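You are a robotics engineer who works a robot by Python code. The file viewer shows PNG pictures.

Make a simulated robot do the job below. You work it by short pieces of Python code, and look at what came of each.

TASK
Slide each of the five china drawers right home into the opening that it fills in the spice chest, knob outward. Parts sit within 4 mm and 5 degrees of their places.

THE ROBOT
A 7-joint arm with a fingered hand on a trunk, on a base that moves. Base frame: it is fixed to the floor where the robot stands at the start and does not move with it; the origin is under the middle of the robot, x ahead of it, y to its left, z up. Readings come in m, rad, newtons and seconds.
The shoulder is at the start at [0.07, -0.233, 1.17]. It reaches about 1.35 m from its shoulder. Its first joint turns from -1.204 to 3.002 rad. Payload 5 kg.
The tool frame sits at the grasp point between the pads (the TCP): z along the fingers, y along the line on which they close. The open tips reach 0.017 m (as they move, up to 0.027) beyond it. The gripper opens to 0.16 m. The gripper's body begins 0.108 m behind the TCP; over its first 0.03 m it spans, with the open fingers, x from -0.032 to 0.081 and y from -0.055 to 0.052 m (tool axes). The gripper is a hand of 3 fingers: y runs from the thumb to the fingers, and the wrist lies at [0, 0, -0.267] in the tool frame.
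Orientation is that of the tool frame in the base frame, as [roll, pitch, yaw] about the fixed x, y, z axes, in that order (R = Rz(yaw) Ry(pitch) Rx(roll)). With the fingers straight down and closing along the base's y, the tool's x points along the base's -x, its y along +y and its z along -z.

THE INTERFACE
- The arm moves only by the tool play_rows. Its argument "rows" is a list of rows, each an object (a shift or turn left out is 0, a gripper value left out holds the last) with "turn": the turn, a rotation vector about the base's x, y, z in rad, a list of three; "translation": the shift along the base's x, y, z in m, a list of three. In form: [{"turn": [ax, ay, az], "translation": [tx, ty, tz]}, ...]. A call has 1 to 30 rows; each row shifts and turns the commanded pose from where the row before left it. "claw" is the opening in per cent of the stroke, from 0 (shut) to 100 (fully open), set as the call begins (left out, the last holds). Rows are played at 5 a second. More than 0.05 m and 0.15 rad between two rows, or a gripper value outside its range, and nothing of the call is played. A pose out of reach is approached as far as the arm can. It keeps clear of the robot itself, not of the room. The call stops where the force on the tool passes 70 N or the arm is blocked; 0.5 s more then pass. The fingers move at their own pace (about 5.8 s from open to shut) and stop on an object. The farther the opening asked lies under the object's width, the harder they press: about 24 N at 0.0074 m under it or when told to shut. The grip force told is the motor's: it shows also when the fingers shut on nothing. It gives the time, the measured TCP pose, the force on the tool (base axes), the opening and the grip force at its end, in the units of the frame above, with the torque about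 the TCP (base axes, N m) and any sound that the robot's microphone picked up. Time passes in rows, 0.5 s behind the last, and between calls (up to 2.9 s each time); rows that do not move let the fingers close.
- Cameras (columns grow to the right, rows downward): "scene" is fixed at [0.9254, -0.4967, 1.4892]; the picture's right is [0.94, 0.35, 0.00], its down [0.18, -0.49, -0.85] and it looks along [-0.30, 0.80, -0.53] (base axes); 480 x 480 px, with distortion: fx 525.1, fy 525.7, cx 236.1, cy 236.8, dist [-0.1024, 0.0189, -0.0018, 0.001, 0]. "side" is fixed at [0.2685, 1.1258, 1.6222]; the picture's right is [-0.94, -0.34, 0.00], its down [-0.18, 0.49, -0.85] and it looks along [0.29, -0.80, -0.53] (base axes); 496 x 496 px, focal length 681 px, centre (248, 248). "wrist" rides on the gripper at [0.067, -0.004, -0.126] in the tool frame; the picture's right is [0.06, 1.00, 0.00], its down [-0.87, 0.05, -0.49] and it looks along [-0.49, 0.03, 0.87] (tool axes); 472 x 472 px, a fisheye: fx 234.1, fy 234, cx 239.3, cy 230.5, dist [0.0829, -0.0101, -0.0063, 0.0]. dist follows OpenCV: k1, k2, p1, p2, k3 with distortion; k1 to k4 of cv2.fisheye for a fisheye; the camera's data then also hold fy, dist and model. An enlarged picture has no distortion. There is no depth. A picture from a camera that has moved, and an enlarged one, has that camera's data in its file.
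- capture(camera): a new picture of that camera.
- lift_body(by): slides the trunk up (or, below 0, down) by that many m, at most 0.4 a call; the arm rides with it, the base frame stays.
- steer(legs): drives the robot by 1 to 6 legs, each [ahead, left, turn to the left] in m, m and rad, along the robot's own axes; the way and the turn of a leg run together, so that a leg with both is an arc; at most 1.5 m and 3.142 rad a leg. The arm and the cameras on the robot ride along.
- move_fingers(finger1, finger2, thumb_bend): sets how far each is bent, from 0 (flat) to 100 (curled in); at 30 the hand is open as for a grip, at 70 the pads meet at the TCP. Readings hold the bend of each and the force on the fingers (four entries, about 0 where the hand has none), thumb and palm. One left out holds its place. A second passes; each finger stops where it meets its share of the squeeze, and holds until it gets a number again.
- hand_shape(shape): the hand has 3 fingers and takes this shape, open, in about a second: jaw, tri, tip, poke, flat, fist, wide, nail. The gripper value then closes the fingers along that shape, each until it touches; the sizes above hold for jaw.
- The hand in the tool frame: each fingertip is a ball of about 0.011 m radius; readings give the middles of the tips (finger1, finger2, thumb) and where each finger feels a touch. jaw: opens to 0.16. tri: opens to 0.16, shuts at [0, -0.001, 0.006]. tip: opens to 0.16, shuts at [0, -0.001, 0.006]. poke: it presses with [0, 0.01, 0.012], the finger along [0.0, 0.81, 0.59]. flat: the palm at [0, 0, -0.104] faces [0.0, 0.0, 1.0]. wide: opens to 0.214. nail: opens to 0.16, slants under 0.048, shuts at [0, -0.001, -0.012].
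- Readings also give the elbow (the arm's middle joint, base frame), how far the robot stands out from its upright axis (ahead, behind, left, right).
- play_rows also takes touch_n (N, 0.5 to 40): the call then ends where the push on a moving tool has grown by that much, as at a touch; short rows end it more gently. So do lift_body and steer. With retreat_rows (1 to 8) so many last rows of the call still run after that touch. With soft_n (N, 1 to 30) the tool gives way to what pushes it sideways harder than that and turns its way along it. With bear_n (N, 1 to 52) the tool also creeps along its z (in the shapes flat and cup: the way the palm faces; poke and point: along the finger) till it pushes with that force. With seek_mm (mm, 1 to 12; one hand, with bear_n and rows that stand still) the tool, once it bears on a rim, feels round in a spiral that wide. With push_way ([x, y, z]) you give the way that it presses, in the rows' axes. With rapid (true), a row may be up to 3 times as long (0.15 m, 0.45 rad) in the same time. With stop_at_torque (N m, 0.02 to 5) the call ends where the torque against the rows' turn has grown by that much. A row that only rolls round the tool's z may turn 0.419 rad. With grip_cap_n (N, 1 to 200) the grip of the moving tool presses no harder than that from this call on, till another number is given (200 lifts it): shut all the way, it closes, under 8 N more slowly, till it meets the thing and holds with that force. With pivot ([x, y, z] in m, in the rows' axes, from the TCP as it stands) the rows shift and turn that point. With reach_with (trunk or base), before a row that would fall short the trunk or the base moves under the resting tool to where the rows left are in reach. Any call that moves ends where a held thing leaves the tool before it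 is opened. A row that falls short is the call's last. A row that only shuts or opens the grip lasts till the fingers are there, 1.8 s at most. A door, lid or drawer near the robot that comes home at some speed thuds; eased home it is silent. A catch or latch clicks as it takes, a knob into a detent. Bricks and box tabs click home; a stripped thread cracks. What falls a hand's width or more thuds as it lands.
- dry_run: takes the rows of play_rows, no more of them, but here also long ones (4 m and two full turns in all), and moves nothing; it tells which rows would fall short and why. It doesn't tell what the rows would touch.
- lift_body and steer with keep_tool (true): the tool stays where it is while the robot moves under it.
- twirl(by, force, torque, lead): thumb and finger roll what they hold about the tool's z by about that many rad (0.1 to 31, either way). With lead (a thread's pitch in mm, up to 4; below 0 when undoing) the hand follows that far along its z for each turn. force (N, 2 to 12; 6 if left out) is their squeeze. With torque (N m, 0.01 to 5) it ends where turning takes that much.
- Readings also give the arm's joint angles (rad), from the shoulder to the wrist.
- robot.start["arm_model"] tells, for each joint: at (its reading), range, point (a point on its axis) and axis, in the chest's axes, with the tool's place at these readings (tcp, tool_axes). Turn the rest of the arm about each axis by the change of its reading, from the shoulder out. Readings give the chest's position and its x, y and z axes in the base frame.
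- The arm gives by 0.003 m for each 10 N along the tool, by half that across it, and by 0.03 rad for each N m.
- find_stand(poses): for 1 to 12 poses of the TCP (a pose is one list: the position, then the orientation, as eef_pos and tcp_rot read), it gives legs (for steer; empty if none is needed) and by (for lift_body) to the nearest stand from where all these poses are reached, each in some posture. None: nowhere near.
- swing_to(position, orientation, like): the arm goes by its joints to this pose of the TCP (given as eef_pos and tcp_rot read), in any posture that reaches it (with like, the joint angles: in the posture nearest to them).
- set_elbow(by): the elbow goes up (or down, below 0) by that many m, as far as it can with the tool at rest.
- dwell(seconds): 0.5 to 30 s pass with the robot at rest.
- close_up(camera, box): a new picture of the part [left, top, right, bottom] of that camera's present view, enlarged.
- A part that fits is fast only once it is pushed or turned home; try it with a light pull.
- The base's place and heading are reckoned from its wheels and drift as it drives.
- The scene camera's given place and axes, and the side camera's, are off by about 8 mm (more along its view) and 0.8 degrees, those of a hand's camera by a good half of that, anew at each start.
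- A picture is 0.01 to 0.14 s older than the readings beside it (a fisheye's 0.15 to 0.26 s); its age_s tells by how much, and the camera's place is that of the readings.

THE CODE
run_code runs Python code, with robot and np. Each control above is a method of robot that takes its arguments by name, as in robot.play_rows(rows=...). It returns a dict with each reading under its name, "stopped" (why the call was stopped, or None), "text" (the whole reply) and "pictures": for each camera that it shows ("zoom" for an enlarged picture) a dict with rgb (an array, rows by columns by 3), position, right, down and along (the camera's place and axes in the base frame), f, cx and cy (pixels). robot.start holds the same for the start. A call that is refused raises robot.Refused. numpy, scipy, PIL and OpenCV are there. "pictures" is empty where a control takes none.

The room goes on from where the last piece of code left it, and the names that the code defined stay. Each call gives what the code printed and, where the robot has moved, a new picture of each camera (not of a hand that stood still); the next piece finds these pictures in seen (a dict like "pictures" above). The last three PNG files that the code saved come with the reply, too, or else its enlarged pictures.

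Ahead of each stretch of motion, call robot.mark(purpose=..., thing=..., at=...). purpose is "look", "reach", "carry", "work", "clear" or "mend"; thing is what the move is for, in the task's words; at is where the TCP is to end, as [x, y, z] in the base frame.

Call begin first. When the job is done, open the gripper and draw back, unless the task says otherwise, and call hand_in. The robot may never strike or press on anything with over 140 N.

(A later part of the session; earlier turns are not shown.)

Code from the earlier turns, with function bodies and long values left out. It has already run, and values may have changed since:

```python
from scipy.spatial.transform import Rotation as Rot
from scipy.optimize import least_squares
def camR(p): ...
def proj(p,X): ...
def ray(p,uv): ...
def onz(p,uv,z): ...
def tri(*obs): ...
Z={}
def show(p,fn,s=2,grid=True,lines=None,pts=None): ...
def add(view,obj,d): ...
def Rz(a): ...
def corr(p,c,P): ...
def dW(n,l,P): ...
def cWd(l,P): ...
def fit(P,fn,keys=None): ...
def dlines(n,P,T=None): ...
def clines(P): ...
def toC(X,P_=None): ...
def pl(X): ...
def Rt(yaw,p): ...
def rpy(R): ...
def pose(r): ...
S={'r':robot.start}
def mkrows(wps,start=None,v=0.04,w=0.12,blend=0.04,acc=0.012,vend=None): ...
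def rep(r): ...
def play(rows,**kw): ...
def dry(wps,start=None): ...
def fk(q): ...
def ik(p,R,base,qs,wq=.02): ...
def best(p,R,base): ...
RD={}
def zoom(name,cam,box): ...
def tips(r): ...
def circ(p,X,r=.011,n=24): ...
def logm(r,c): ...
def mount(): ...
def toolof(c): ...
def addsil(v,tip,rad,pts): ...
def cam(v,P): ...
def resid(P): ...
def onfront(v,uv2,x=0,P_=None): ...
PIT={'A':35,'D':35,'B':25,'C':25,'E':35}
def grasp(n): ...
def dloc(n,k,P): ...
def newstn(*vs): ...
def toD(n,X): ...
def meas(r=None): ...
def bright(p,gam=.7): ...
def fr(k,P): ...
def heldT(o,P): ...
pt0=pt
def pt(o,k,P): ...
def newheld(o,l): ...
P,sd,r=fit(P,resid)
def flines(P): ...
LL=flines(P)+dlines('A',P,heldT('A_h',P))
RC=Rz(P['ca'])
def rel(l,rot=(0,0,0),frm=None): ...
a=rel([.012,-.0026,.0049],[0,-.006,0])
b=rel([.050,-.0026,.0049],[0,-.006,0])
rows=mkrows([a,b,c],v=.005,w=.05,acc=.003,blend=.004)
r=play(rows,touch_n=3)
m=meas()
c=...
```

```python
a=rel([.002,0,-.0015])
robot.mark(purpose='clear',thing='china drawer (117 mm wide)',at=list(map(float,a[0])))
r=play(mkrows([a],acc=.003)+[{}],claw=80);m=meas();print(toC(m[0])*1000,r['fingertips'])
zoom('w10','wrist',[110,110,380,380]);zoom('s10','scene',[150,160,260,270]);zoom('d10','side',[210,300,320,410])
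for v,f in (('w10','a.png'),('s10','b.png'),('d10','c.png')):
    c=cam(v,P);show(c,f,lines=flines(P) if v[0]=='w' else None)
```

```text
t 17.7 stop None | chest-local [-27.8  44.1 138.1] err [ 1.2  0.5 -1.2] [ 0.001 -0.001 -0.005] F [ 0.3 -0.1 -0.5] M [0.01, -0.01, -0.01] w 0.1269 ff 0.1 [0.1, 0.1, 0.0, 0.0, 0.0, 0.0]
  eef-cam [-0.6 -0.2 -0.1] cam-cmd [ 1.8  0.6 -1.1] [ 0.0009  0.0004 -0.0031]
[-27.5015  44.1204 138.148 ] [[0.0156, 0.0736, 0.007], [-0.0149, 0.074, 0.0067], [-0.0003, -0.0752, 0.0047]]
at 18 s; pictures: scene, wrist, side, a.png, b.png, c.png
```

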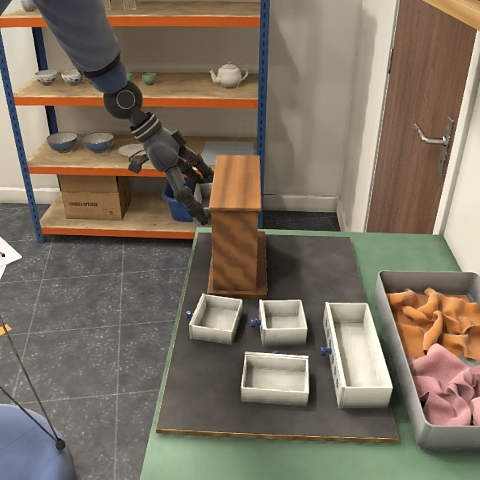

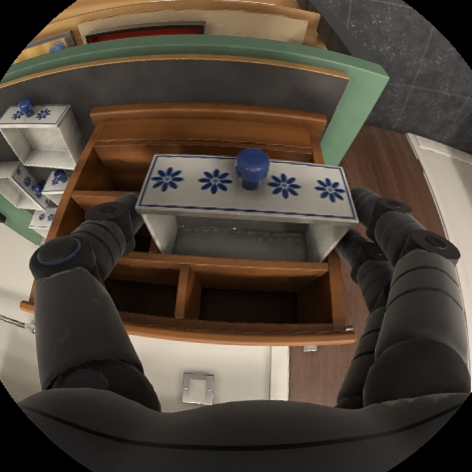

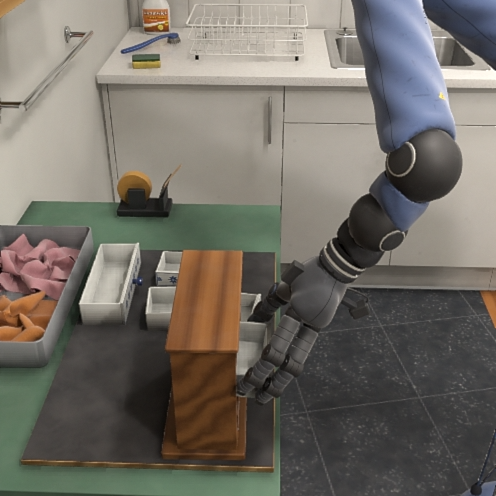

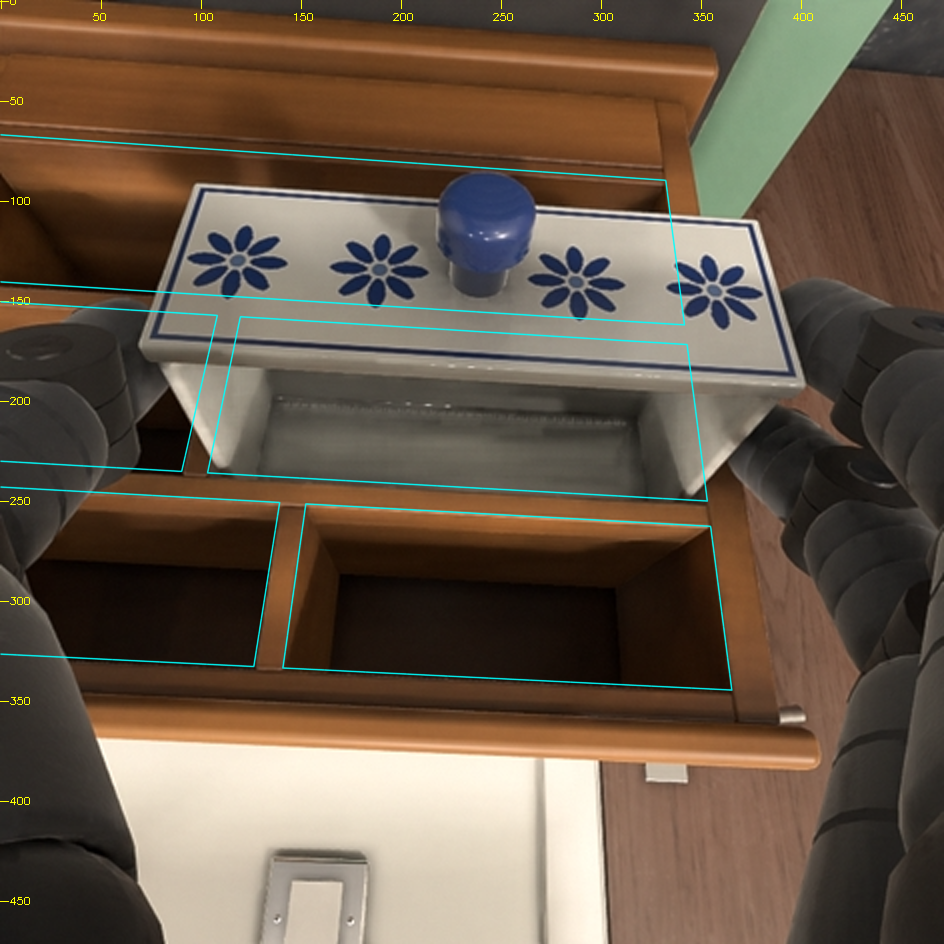

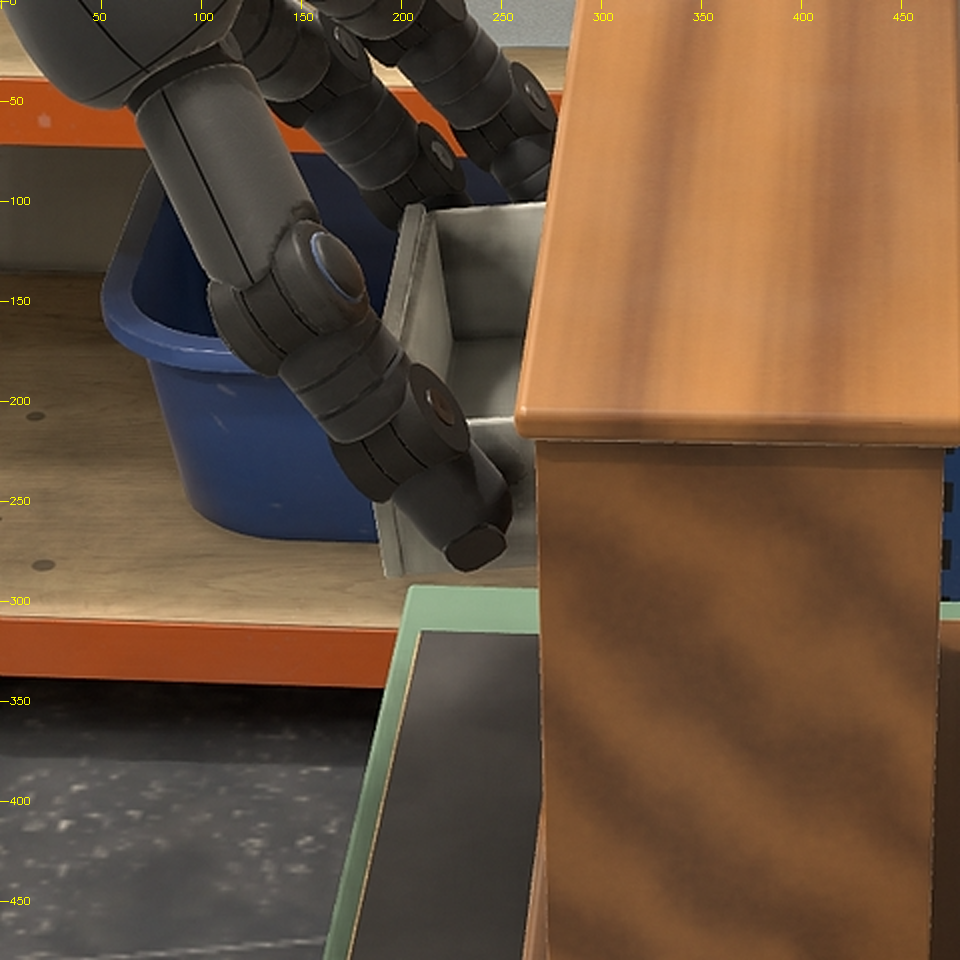

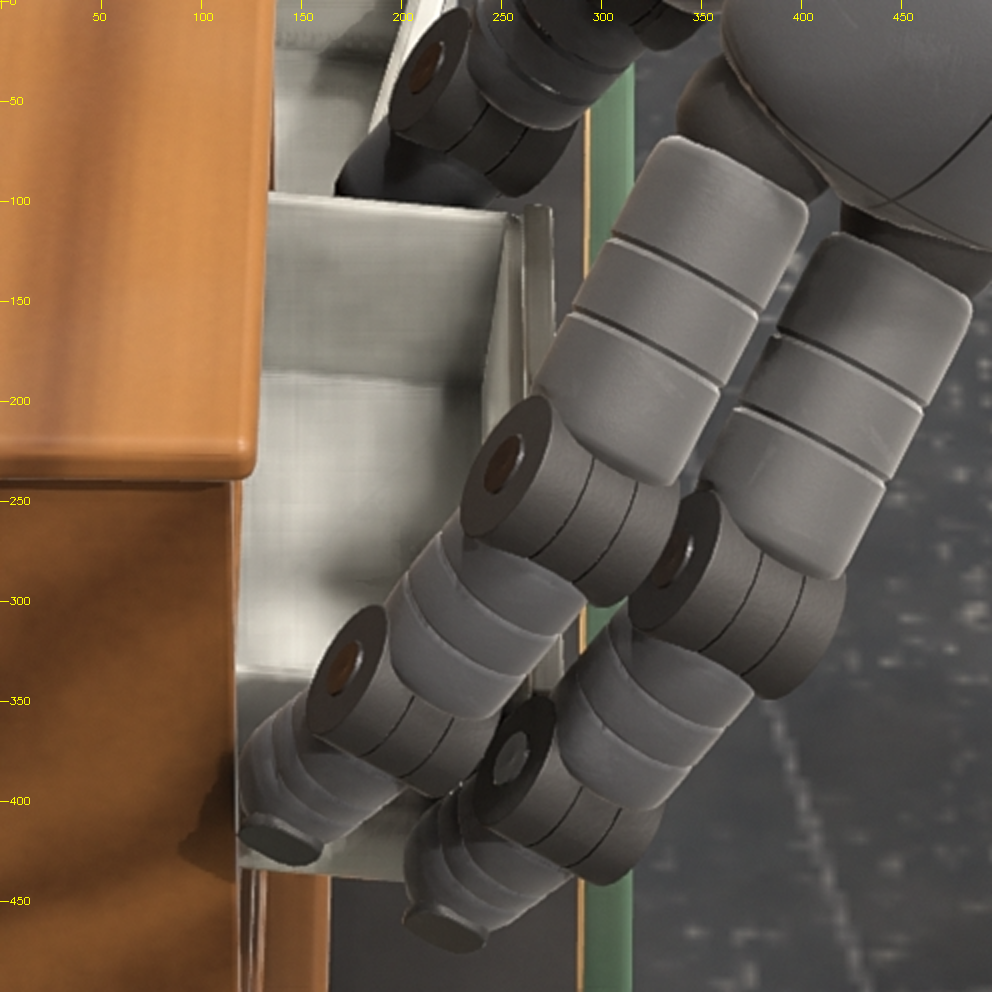

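```python
for n,o in (('E',[('d1',(596,466)),('s3',(221,440))]),('A',[('d2',(744,289)),('s2',(70,346))]),('B',[('d2',(711,722)),('s1',(51,230))])):
    X,e=tri(*[(cam(v,P),(np.array(uv)+.5)/2-.5) for v,uv in o]);print(n,toD(n,X)*1000,e)
def fitobj(n,obs,l0,frobs=None):
    """pose of drawer n in chest frame from obs {view:{key:uv2}}; frobs: chest-front points to fix the wrist station"""
    def f(x):
        Q=dict(P)
        for i in range(6):Q[n+'_x%d'%i]=x[i]
        r=list(x[6:9]/.0008)+list(x[9:]/.0015)
        def cm(v):
            c=corr(Z[v],v[0],P)
            if v[0]=='w':
                c['position']=c['position']+x[6:9];M=Rot.from_rotvec(x[9:]).as_matrix()
                for k in('right','down','along'): c[k]=M@c[k]
            return c
        for o,ob in((n+'_x',obs),('fr',frobs or {})):
            for v,d in ob.items():
                r+=list((proj(cm(v),[pt(o,k,Q) for k in d])-((np.array(list(d.values()))+.5)/2-.5)).ravel()/.8)
        return r
    s=least_squares(f,np.r_[l0,np.zeros(12-len(l0))],x_scale=.01,loss='soft_l1',f_scale=2)
    sd=np.sqrt(np.diag(np.linalg.pinv(s.jac.T@s.jac)))
    print(n,'pos',np.round(s.x[:3]*1000,1),'rot',s.x[3:6],'sd',np.round(sd[:3]*1000,1),sd[3:6],'rms',s.fun.std().round(2),'max',np.abs(s.fun).max().round(1),'cam',np.round(RC.T@s.x[6:9]*1000,1))
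    return s.x[:3],Rot.from_rotvec(s.x[3:6]).as_matrix()
l,Q=fitobj('A',{'w10':{'F-b':(195,184),'F+b':(760,220),'F-t':(139,344),'F+t':(805,384)},'s10':{'F+t':(405,206),'F-b':(386,577)},'d10':{'F-t':(552,207)}},[-.045,.045,.103])
print((l+Q@[-.02,0,P['Ah']/2])*1000)
```

```text
E [-18.8477  -0.2207  24.9321] [0.00029317374147370723, 0.00029317374147323544]
A [-18.8902  -0.2153  20.577 ] [0.0009168593498652835, 0.0009168593498653456]
B [-18.7591  -0.5125  16.3827] [0.0007181087574999848, 0.0007181087575000579]
A pos [-45.9  44.6 103.6] rot [ 0.001  -0.1052  0.0026] sd [0.3 0.3 0.2] [0.0035 0.0074 0.0035] rms 0.5 max 1.5 cam [-1.3 -0.1 -0.6]
[-67.9428  44.5733 122.0983]
at 18 s; pictures: none, as the robot has not moved
```

```python
def sync():
    m=meas(); S['cmd']=(m[0],S['cmd'][1]); return m
def f2off(R,yf): return RC.T@R@np.array([-.015,yf,.0063])
KN=.0195
sync(); R=S['cmd'][1]; off=f2off(R,.074); kn=l+Q@[-KN,0,P['Ah']/2]
def tcpF(f): return cWd(np.array(f)-off,P),R
cur=toC(S['cmd'][0])+off; print(cur,off)
pre=kn+[-.011-.005,0,-.001]
robot.mark(purpose='reach',thing='knob of the china drawer (117 mm wide)',at=list(map(float,tcpF(pre)[0])))
rows=mkrows([tcpF([-.080,cur[1],cur[2]-.008]),tcpF([pre[0]-.005,pre[1]+.03,pre[2]+.002]),tcpF(pre)],v=.025,acc=.009,blend=[.018,.02]);print(len(rows))
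r=play(rows);m=meas();print((toC(m[0])+off)*1000,pre*1000)
zoom('w11','wrist',[90,90,420,420]);zoom('d11','side',[210,300,320,410])
show(cam('w11',P),'a.png',lines=flines(P));show(cam('d11',P),'b.png')
```

```text
eef-cam [-0.6 -0.1 -0.1] cam-cmd [ 1.8  0.6 -1.1] [ 0.0009  0.0002 -0.0033]
[-0.0118  0.1182  0.1417] [0.0157 0.074  0.0035]
9
t 19.7 stop None | chest-local [-98.2 -28.6 117. ] err [ 0.6  1.1 -0.6] [ 0.002 -0.    -0.002] F [0.2 0.2 0.6] M [0.02, -0.03, -0.01] w 0.1276 ff 0.1 [0.0, 0.0, 0.1, 0.0, 0.1, 0.0]
  eef-cam [1.  0.1 0.1] cam-cmd [-0.4  0.9 -0.7] [ 0.0021  0.0006 -0.003 ]
[-83.035   45.4857 120.4913] [-83.4456  44.5745 121.1507]
at 20 s; pictures: scene, wrist, side, a.png, b.png
```

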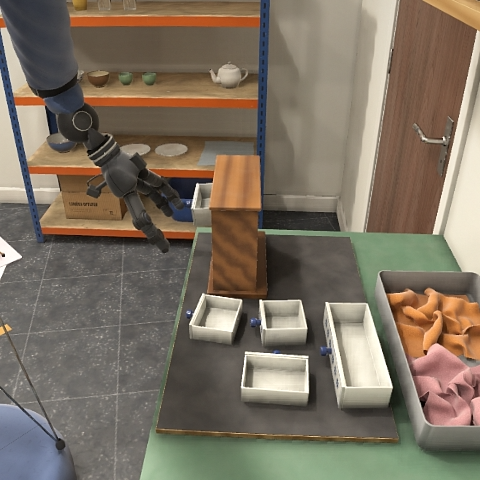

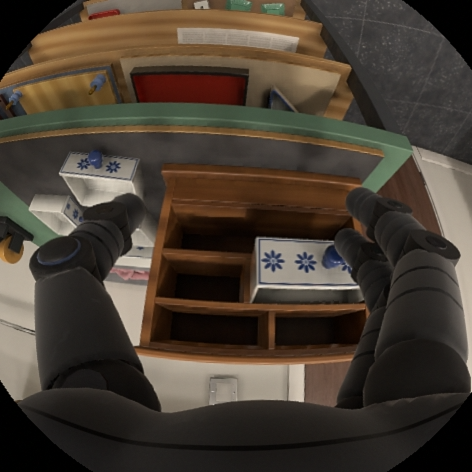

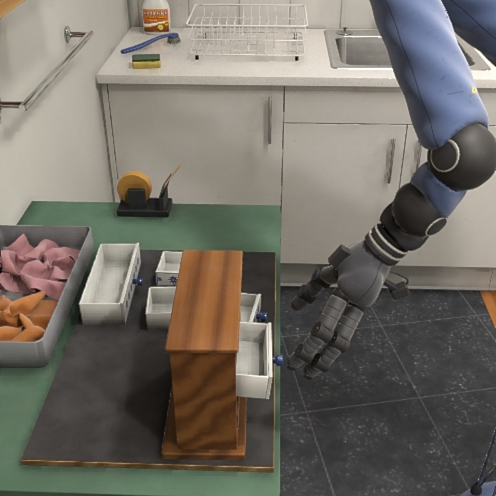

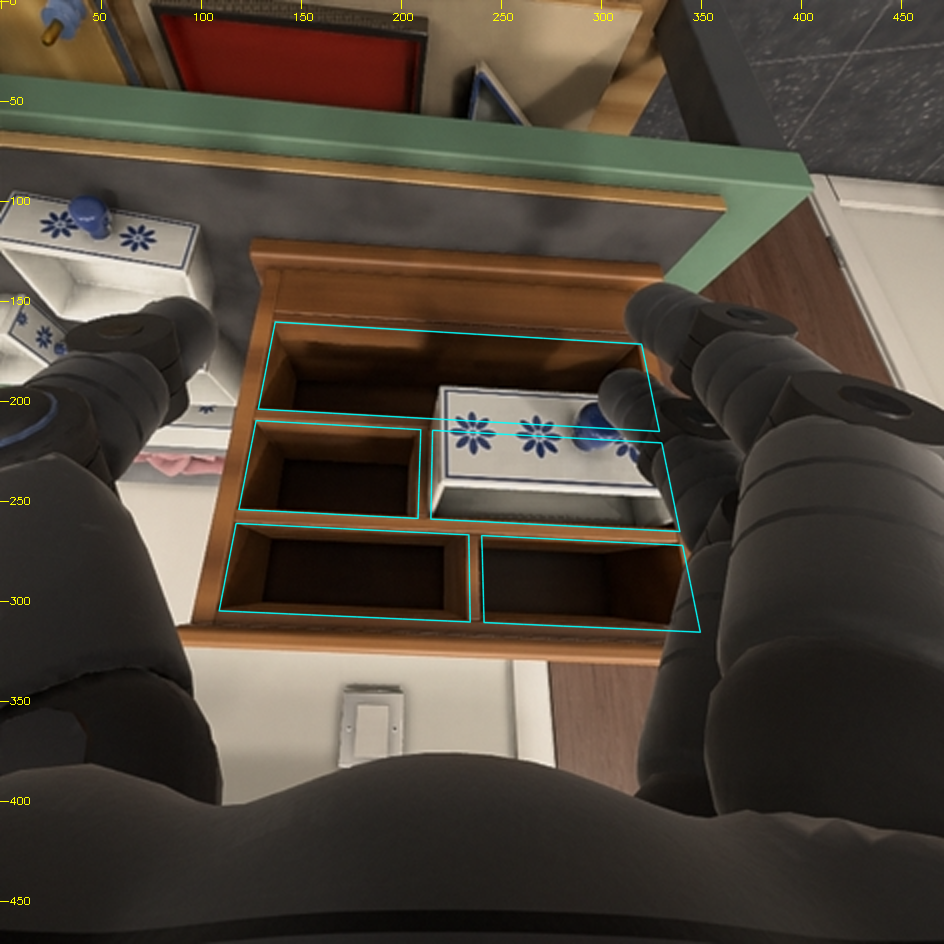

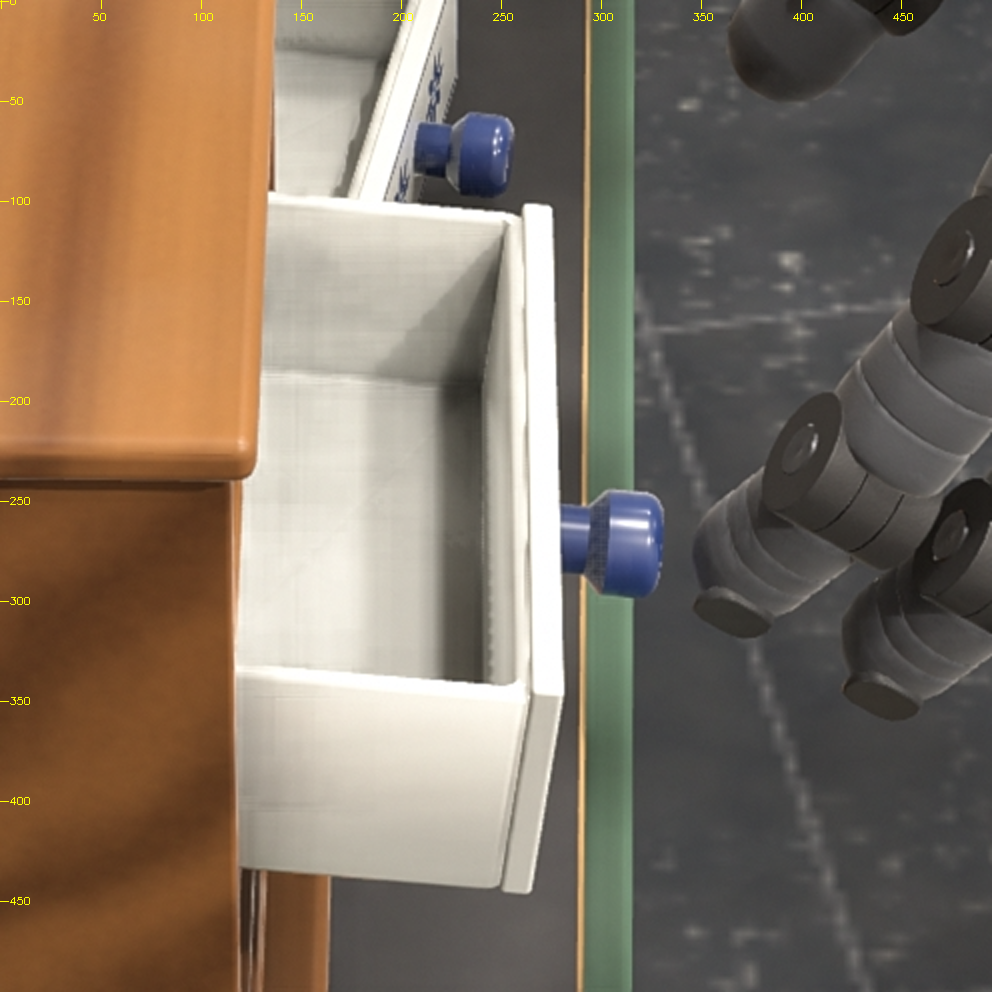

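```python
zoom('w11a','wrist',[135,190,295,350])
def pushrows(pts,slow=.007,v=.0048,vs=.0012):
    """pts: chest-frame offsets from the present pose; last `slow` m at a crawl"""
    X=np.vstack([[0,0,0],pts]);s=np.r_[0,np.cumsum(np.linalg.norm(np.diff(X,axis=0),axis=1))];L=s[-1]
    ss=[L];
    while ss[-1]>0:
        d=L-ss[-1]; ss.append(ss[-1]-(vs if d<slow else min(v,vs+.0012+(d-slow)*.5)))
    ss=np.array(ss[::-1]);ss=(ss-ss[0])*L/(L-ss[0])
    Y=np.array([np.interp(ss,s,X[:,j]) for j in range(3)]).T
    return [{'translation':list(map(float,RC@d))} for d in np.diff(Y,axis=0)]
f=toC(m[0])+off; yc=.04505; zc=P['f2']+P['Ah']/2
pts=np.array([[kn[0]-.011,yc-.0003,kn[2]-.001],[kn[0]-.011+.014,yc,zc],[-KN-.011+.003,yc,zc]])-f
rows=pushrows(pts);print(len(rows))
robot.mark(purpose='work',thing='china drawer (117 mm wide)',at=list(map(float,m[0]+RC@pts[-1])))
r=play(rows+[{},{}],touch_n=4);m=meas();print((toC(m[0])+off)*1000);print(r['text'])
zoom('w12','wrist',[200,150,400,350]);zoom('d12','side',[210,320,300,410])
show(cam('w12',P),'a.png',lines=flines(P));show(cam('d12',P),'b.png',lines=clines(P));show(bright(cam('w11a',P)),'c.png')
```

```text
18
t 23.9 stop None | chest-local [-43.8 -30.  124.6] err [-0.2 -0.2 -1. ] [-0.005 -0.002  0.001] F [-2.1  1.7 -1.4] M [-0.15, 0.0, 0.19] w 0.1281 ff 0.1 [0.1, 3.7, 0.1, 0.0, 0.0, 0.1]
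  eef-cam [ 0.4 -0.5 -0.9] cam-cmd [-0.6  0.3 -0.2] [-0.0036  0.0006  0.0028]
[-28.2399  44.3072 128.5846]
t: 23.9
eef_pos: [0.5281, 0.3265, 0.9577]
tcp_rot: [-3.135, 0.617, -2.81]
force: [-2.5, 1.0, -1.4]
mean force: [-2.31, 0.84, -1.6]
moment: [-0.15, 0.0, 0.19]
gripper_width: 0.1281
finger_force: 0.1
shape: jaw
bend: [38.0, 38.0, 38.0]
finger forces: [0.1, 3.7, 0.1, 0.0, 0.0, 0.1]
fingertips: [[0.0156, 0.0736, 0.007], [-0.015, 0.0753, 0.0059], [-0.0004, -0.076, 0.0049]]
touch: [-, [-0.0229, 0.0789, 0.0142], -]
joint angles: [2.241, 0.033, -1.997, 2.183, -1.175, -0.204, 2.068]
elbow: [0.4958, -0.0355, 1.5085]
joints allow a turn about the tool's z of: [0.873, -5.061]
trunk travel left (down, up): [-0.56, 0.38]
robot x, y, heading: [-0.0695, 0.019, 0.291]
stands out: [0.684, 0.28, 0.28, 0.318]
chest position: [-0.0602, 0.0212, 1.1693]
chest axes: [[0.957, 0.2899, -0.0039], [-0.2899, 0.9571, 0.0011], [0.0041, 0.0, 1.0]]
at 24 s; pictures: scene, wrist, side, a.png, b.png, c.png
```

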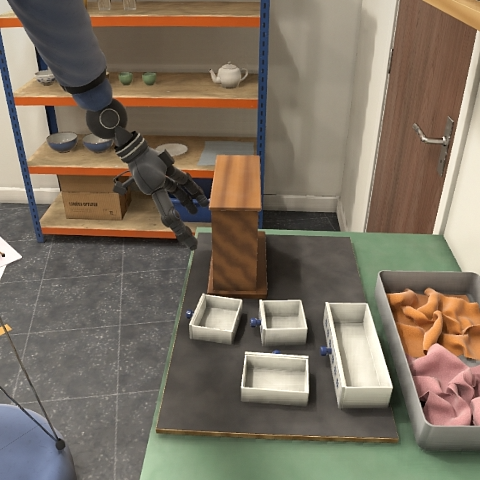

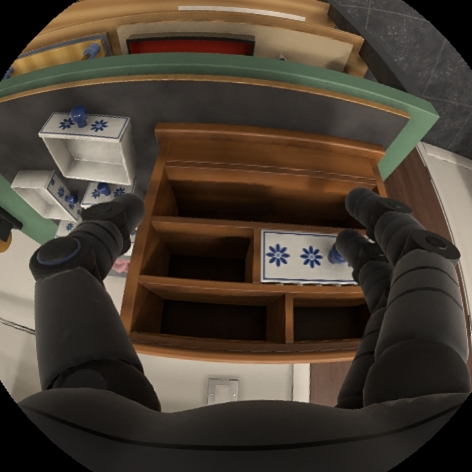

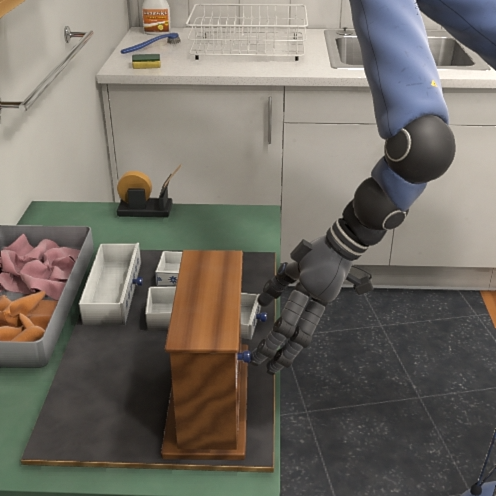

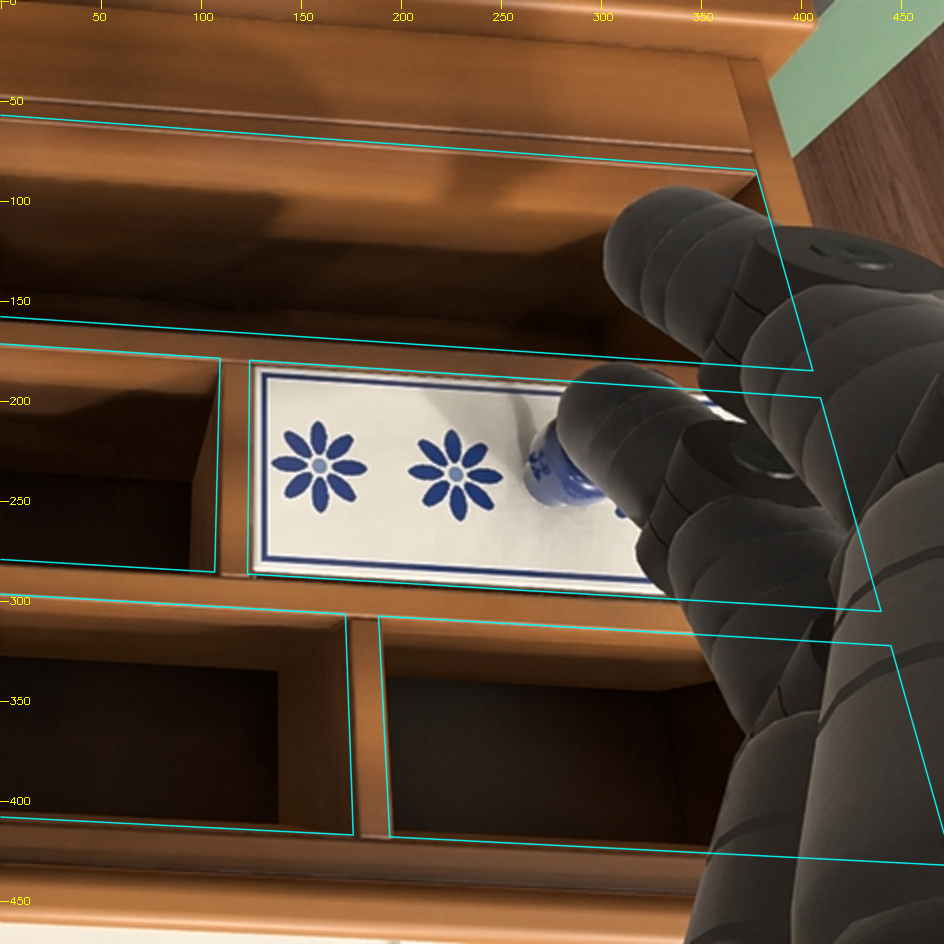

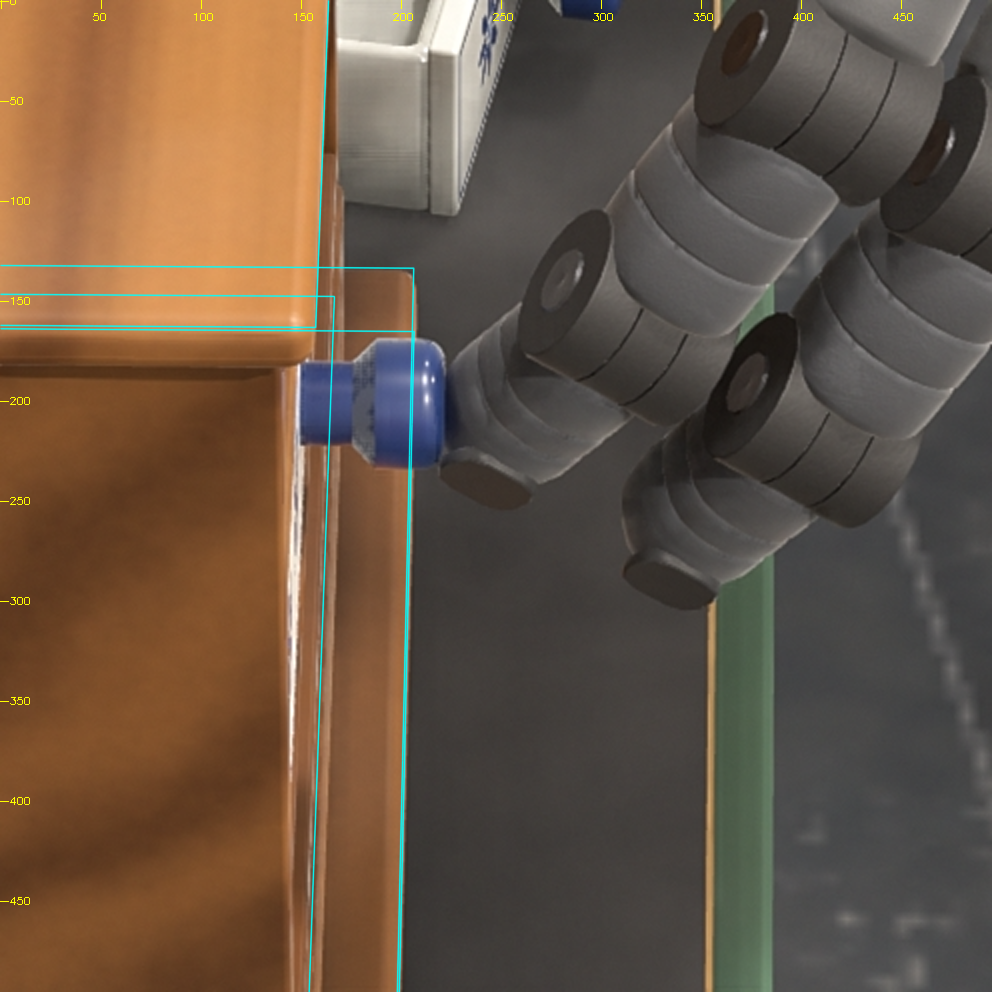

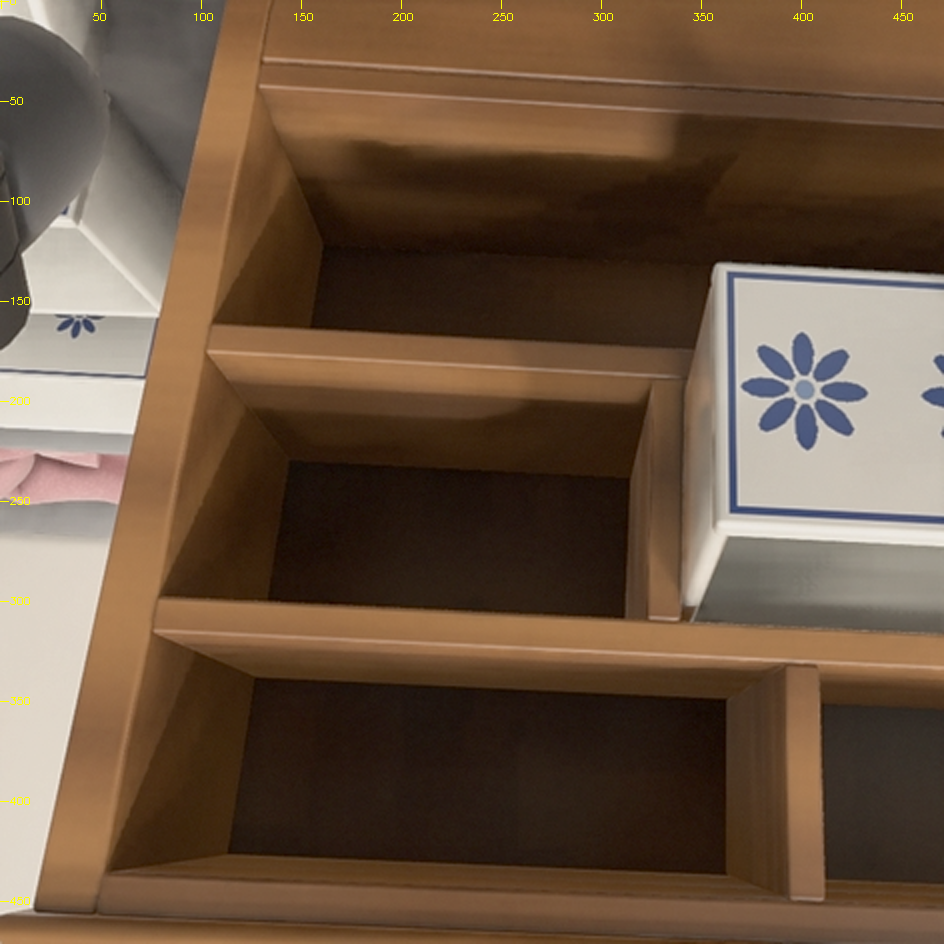

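```python
newstn('w11a')
add('w11a','fr',{('-','f1'):(260,86),('-','c1'):(213,324),('-','f2'):(207,353),('-','c2'):(159,597),('-','f3'):(152,632),('-','c3'):(105,873),('m-','f2'):(653,379),('m-','c2'):(648,620),('m+','c2'):(680,622),('t-','f3'):(787,662),('t+','f3'):(819,664),('t-','c3'):(790,900),('t+','c3'):(825,901),('-','f1','k'):(323,245),('-','f2','k'):(289,460),('m-','f2','k'):(629,478),('-','f3','k'):(254,678),('t-','f3','k'):(727,699),('-','c3','k'):(229,853),('t-','c3','k'):(726,875)})
P,sd,r_=fit(P,resid);RC=Rz(P['ca'])
print('rms',r_.std(),np.abs(r_).max())
print({k:round(P[k],4) for k in 'z0 cx cy ca hi f1 f2 f3 ts c3 ym yt td dep L Bx By Ba'.split()})
def ony(v,uv2,y):
    o,d=ray(cam(v,P),(np.array(uv2,float)+.5)/2-.5);o=toC(o);d=RC.T@d;return (o+d*(y-o[1])/d[1])*1000
print('knob end',ony('d12',(446,403),.045),'face',ony('d12',(300,403),.045),'| before: end',ony('d11',(664,545),.045))
zoom('s12','scene',[170,240,400,470])
LL=sum([dlines(n,P) for n in 'BCDE'],[])+clines(P)
show(cam('s12',P),'a.png',lines=LL)
```

```text
rms 0.8577598509812102 6.793505660061996
{'z0': np.float64(0.8329), 'cx': np.float64(0.5607), 'cy': np.float64(0.3688), 'ca': np.float64(0.3223), 'hi': np.float64(0.1049), 'f1': np.float64(0.0492), 'f2': np.float64(0.1078), 'f3': np.float64(0.1578), 'ts': np.float64(0.0061), 'c3': np.float64(0.1938), 'ym': np.float64(-0.018), 'yt': np.float64(0.0061), 'td': np.float64(0.0059), 'dep': np.float64(0.08), 'L': np.float64(0.0793), 'Bx': np.float64(0.5972), 'By': np.float64(0.1733), 'Ba': np.float64(0.1445)}
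knob end [-19.5859  45.     129.7657] face [ -0.4423  45.     129.5947] | before: end [-67.6274  45.     122.8704]
at 24 s; pictures: a.png
```

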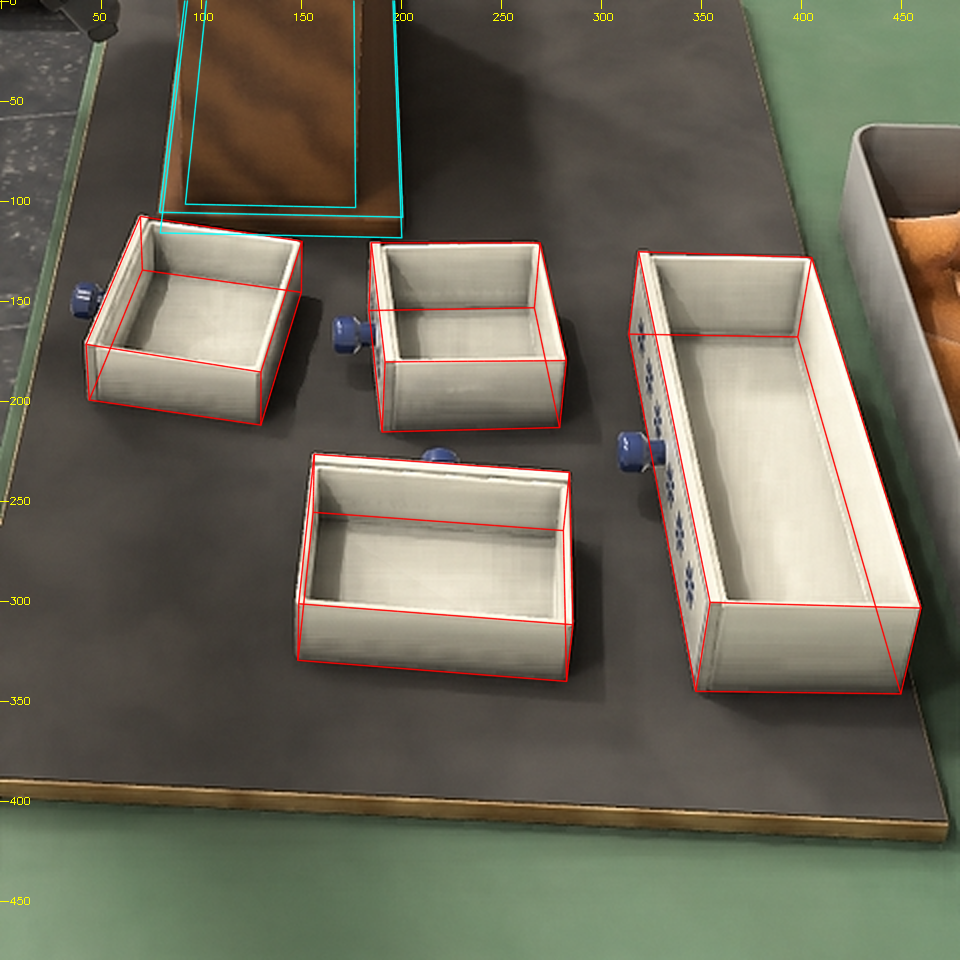

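```python
def ontoolx(v,uv2,x):
    p,R=pose(RD[v]);o,d=ray(cam(v,P),(np.array(uv2,float)+.5)/2-.5);o=R.T@(o-p);d=R.T@d;return np.round((o+d*(x-o[0])/d[0])*1000,1)
print('114',ontoolx('d8',(628,585),-.0275),ontoolx('d8',(770,422),-.0285),ontoolx('w8',(828,346),.0275))
print('128',ontoolx('d11',(800,447),-.0275),ontoolx('d11',(955,257),-.0285),ontoolx('w11',(745,316),.0275),ontoolx('w11',(875,403),.0285))
print('160',ontoolx('wt2',(645,341),.0275),ontoolx('w4',(500,595),.0285))
g=(dW('B',[.016,0,.0255],P),Rt(P['Ba'],25))
for nm,t in (('tip',[-.015,.062,.006]),('dist',[-.015,.072,-.015]),('mid',[-.015,.08,-.05]),('base',[-.015,.045,-.1])): print(nm,toC(g[0]+g[1]@t)*1000)
```

```text
114 [-27.5  77.1 -18. ] [-28.5  74.7 -59.8] [ 27.5  71.  -22.7]
128 [-27.5  80.9 -20.2] [-28.5  75.9 -61.4] [ 27.5  76.4 -21.6] [ 28.5  70.9 -61.8]
160 [ 27.5  84.6 -20.3] [ 28.5  70.1 -59.1]
tip [  15.2996 -141.6531   26.4014]
dist [   8.3332 -130.2411   45.4339]
mid [  -4.8103 -119.7511   77.1547]
base [ -31.7984 -150.462   122.4701]
at 24 s; pictures: none, as the robot has not moved
```

```python
def handpts(w):
    yt=w/2+.0105; yd=.072+(w-.114)*.36; ym=.072; pts=[]
    th=np.linspace(0,2*np.pi,16,endpoint=False)
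    for x0,sg in ((.015,1),(-.015,1),(0,-1)):
        J=[np.array([x0,sg*yt,.006]),np.array([x0,sg*yd,-.022]),np.array([x0,sg*ym,-.062]),np.array([x0,sg*.044,-.108])]
        for j,(r_,h) in ((1,(.0118,.0125)),(2,(.013,.0135))):
            for s in(-1,0,1): pts+=[J[j]+[s*h,r_*np.cos(t),r_*np.sin(t)] for t in th]
        for j,r_ in ((0,.011),(1,.012),(2,.0135)):
            for u in np.linspace(0,1,7): pts+=[J[j]+(J[j+1]-J[j])*u+[r_*np.cos(t),r_*np.sin(t),0] for t in th]
        for e in(.5,1,1.4): pts+=[J[0]+.0115*np.array([np.cos(e)*np.cos(t),np.cos(e)*np.sin(t),np.sin(e)]) for t in th]
    pts+=[[x,y,z] for x in(-.035,0,.035) for y in np.linspace(-.057,.057,7) for z in(-.105,-.135,-.167)]
    pts+=[[x,y,z] for x in(.055,.085) for y in(-.02,.015) for z in(-.118,-.155)]+[[-.055,y,z] for y in(-.015,.015) for z in(-.115,-.16)]
    pts+=[[.05*np.cos(t),.05*np.sin(t),z] for t in th for z in(-.19,-.23,-.27,-.31)]
    return np.array(pts)
def boxd(X,lo_,hi_):
    d=np.maximum(np.array(lo_)-X,X-np.array(hi_));return np.where((d<0).all(1),d.max(1),np.linalg.norm(np.maximum(d,0),axis=1))
OPEN={'A':((P['ym']+P['td']/2+P['hi'])/2,P['f2']),'D':((P['ym']-P['td']/2-P['hi'])/2,P['f2']),'B':((P['yt']+P['td']/2+P['hi'])/2,P['f3']),'C':((P['yt']-P['td']/2-P['hi'])/2,P['f3']),'E':(0,P['f1'])}
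DONE=['A']
def clear(p,R,pts,others=''):
    W=p+pts@R.T;X=(W-[P['cx'],P['cy'],P['z0']])@RC;h=P['cW']/2
    o={'chest':min(boxd(X,[0,-h,0],[P['cD'],h,.2]).min(),boxd(X,[-.0055,-h-.0055,.199],[.091,h+.0055,.207]).min(),boxd(X,[-.013,-h-.0075,0],[.109,h+.0075,.013]).min()),'mat':X[:,2].min()}
    o['knobs']=min(boxd(X,[-.02,OPEN[n][0]-.009,OPEN[n][1]+P[n+'h']/2-.009],[0,OPEN[n][0]+.009,OPEN[n][1]+P[n+'h']/2+.009]).min() for n in DONE)
    for n in others:
        Y=(W-[P[n+'x'],P[n+'y'],P['z0']])@Rz(P[n+'a']);hh=P[n+'h']
        o[n]=min(boxd(Y,[0,-P[n+'w']/2,0],[P['L'],P[n+'w']/2,hh]).min(),boxd(Y,[-.02,-.009,hh/2-.009],[0,.009,hh/2+.009]).min())
    return o
def sweep(rows,pts,others='',start=None,skip=0):
    p,R=start or S['cmd'];res={}
    for i,w in enumerate(rows):
        for k in range(4):
            p=p+np.array(w.get('translation',[0,0,0]))/4;R=Rot.from_rotvec(np.array(w.get('turn',[0,0,0]))/4).as_matrix()@R
            if i<skip: continue
            for a,b in clear(p,R,pts,others).items():
                if a not in res or b*1000<res[a][0]: res[a]=(round(float(b*1000),1),i)
    return res
for p_,oy,w in ((25,0,.103),(28,-.003,.106),(30,-.003,.106),(30,-.005,.11),(33,-.003,.106)):
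    g=(dW('B',[.016,oy,.026],P),Rt(P['Ba'],p_));print(p_,oy,{k:round(v*1000,1) for k,v in clear(*g,handpts(w),'BCD').items()})
print(OPEN)
```

```text
25 0 {'chest': np.float64(1.4), 'mat': np.float64(2.8), 'knobs': np.float64(151.7), 'B': np.float64(4.1), 'C': np.float64(87.2), 'D': np.float64(72.7)}
28 -0.003 {'chest': np.float64(3.9), 'mat': np.float64(2.2), 'knobs': np.float64(154.6), 'B': np.float64(2.6), 'C': np.float64(85.6), 'D': np.float64(72.4)}
30 -0.003 {'chest': np.float64(4.7), 'mat': np.float64(1.8), 'knobs': np.float64(154.6), 'B': np.float64(2.6), 'C': np.float64(85.4), 'D': np.float64(72.5)}
30 -0.005 {'chest': np.float64(5.2), 'mat': np.float64(1.8), 'knobs': np.float64(156.5), 'B': np.float64(2.6), 'C': np.float64(84.4), 'D': np.float64(72.5)}
33 -0.003 {'chest': np.float64(4.8), 'mat': np.float64(1.3), 'knobs': np.float64(154.5), 'B': np.float64(2.6), 'C': np.float64(85.1), 'D': np.float64(72.6)}
{'A': (np.float64(0.04495206770484072), np.float64(0.1078477187670205)), 'D': (np.float64(-0.06296686560799396), np.float64(0.1078477187670205)), 'B': (np.float64(0.05701477713504356), np.float64(0.15782831661563454)), 'C': (np.float64(-0.050904156177791114), np.float64(0.15782831661563454)), 'E': (0, np.float64(0.049211069049402506))}
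at 24 s; pictures: none, as the robot has not moved
```

```python
sync();PIT['B']=29
g=(dW('B',[.016,-.003,.0262],P),Rt(P['Ba'],29))
up=(g[0]+[0,0,.04]+RC@np.array([-.006,-.001,0]),g[1])
rows=mkrows([rel([-.028,-.002,0]),(cWd([-.066,-.19,.092],P),Rt(P['Ba']+.02,30)),up],v=.03,acc=.009,blend=[.014,.025]);print(len(rows))
print(sweep(rows,handpts(.127),'BCD',skip=1),sweep(rows,handpts(.106),'BCD',skip=1))
robot.mark(purpose='reach',thing='china drawer (94 mm wide)',at=list(map(float,g[0])))
cl=sweep(rows,handpts(.112),'BCD',skip=1)
if min(v[0] for v in cl.values())>2:
    r=play(rows,claw=67.5);m=meas();print(toD('B',m[0])*1000,r['fingertips'])
    zoom('w13','wrist',[120,80,460,420]);zoom('s13','scene',[130,200,290,360])
    for v,f in (('w13','a.png'),('s13','b.png')):
        c=cam(v,P);show(c,f,lines=LL+sum([circ(c,t) for t in tips(r)],[]))
```

```text
eef-cam [ 0.3 -0.4 -0.8] cam-cmd [-0.5  0.3 -0.2] [-0.0037  0.0003  0.0028]
11
{'chest': (1.5, 9), 'mat': (42.2, 10), 'knobs': (7.5, 1), 'B': (18.9, 10), 'C': (92.5, 10), 'D': (84.5, 10)} {'chest': (8.4, 10), 'mat': (42.2, 10), 'knobs': (8.0, 1), 'B': (12.3, 10), 'C': (94.4, 10), 'D': (81.8, 10)}
t 26.5 stop None | chest-local [ -16.8 -203.8   65.1] err [ 1.2  0.3 -1.1] [-0.001 -0.001 -0.003] F [-0.4 -0.3  0.3] M [0.01, 0.02, 0.02] w 0.1069 ff 0.0 [0.0, 0.1, 0.0, 0.0, 0.0, 0.0]
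  eef-cam [-0.7  0.9 -1.2] cam-cmd [ 1.9 -0.6  0. ] [-0.0008  0.0004 -0.0031]
[11.7909 -5.3995 65.6433] [[0.0147, 0.0641, 0.0069], [-0.0157, 0.0643, 0.0067], [-0.0003, -0.0658, 0.0053]]
at 26 s; pictures: scene, wrist, side, a.png, b.png
```

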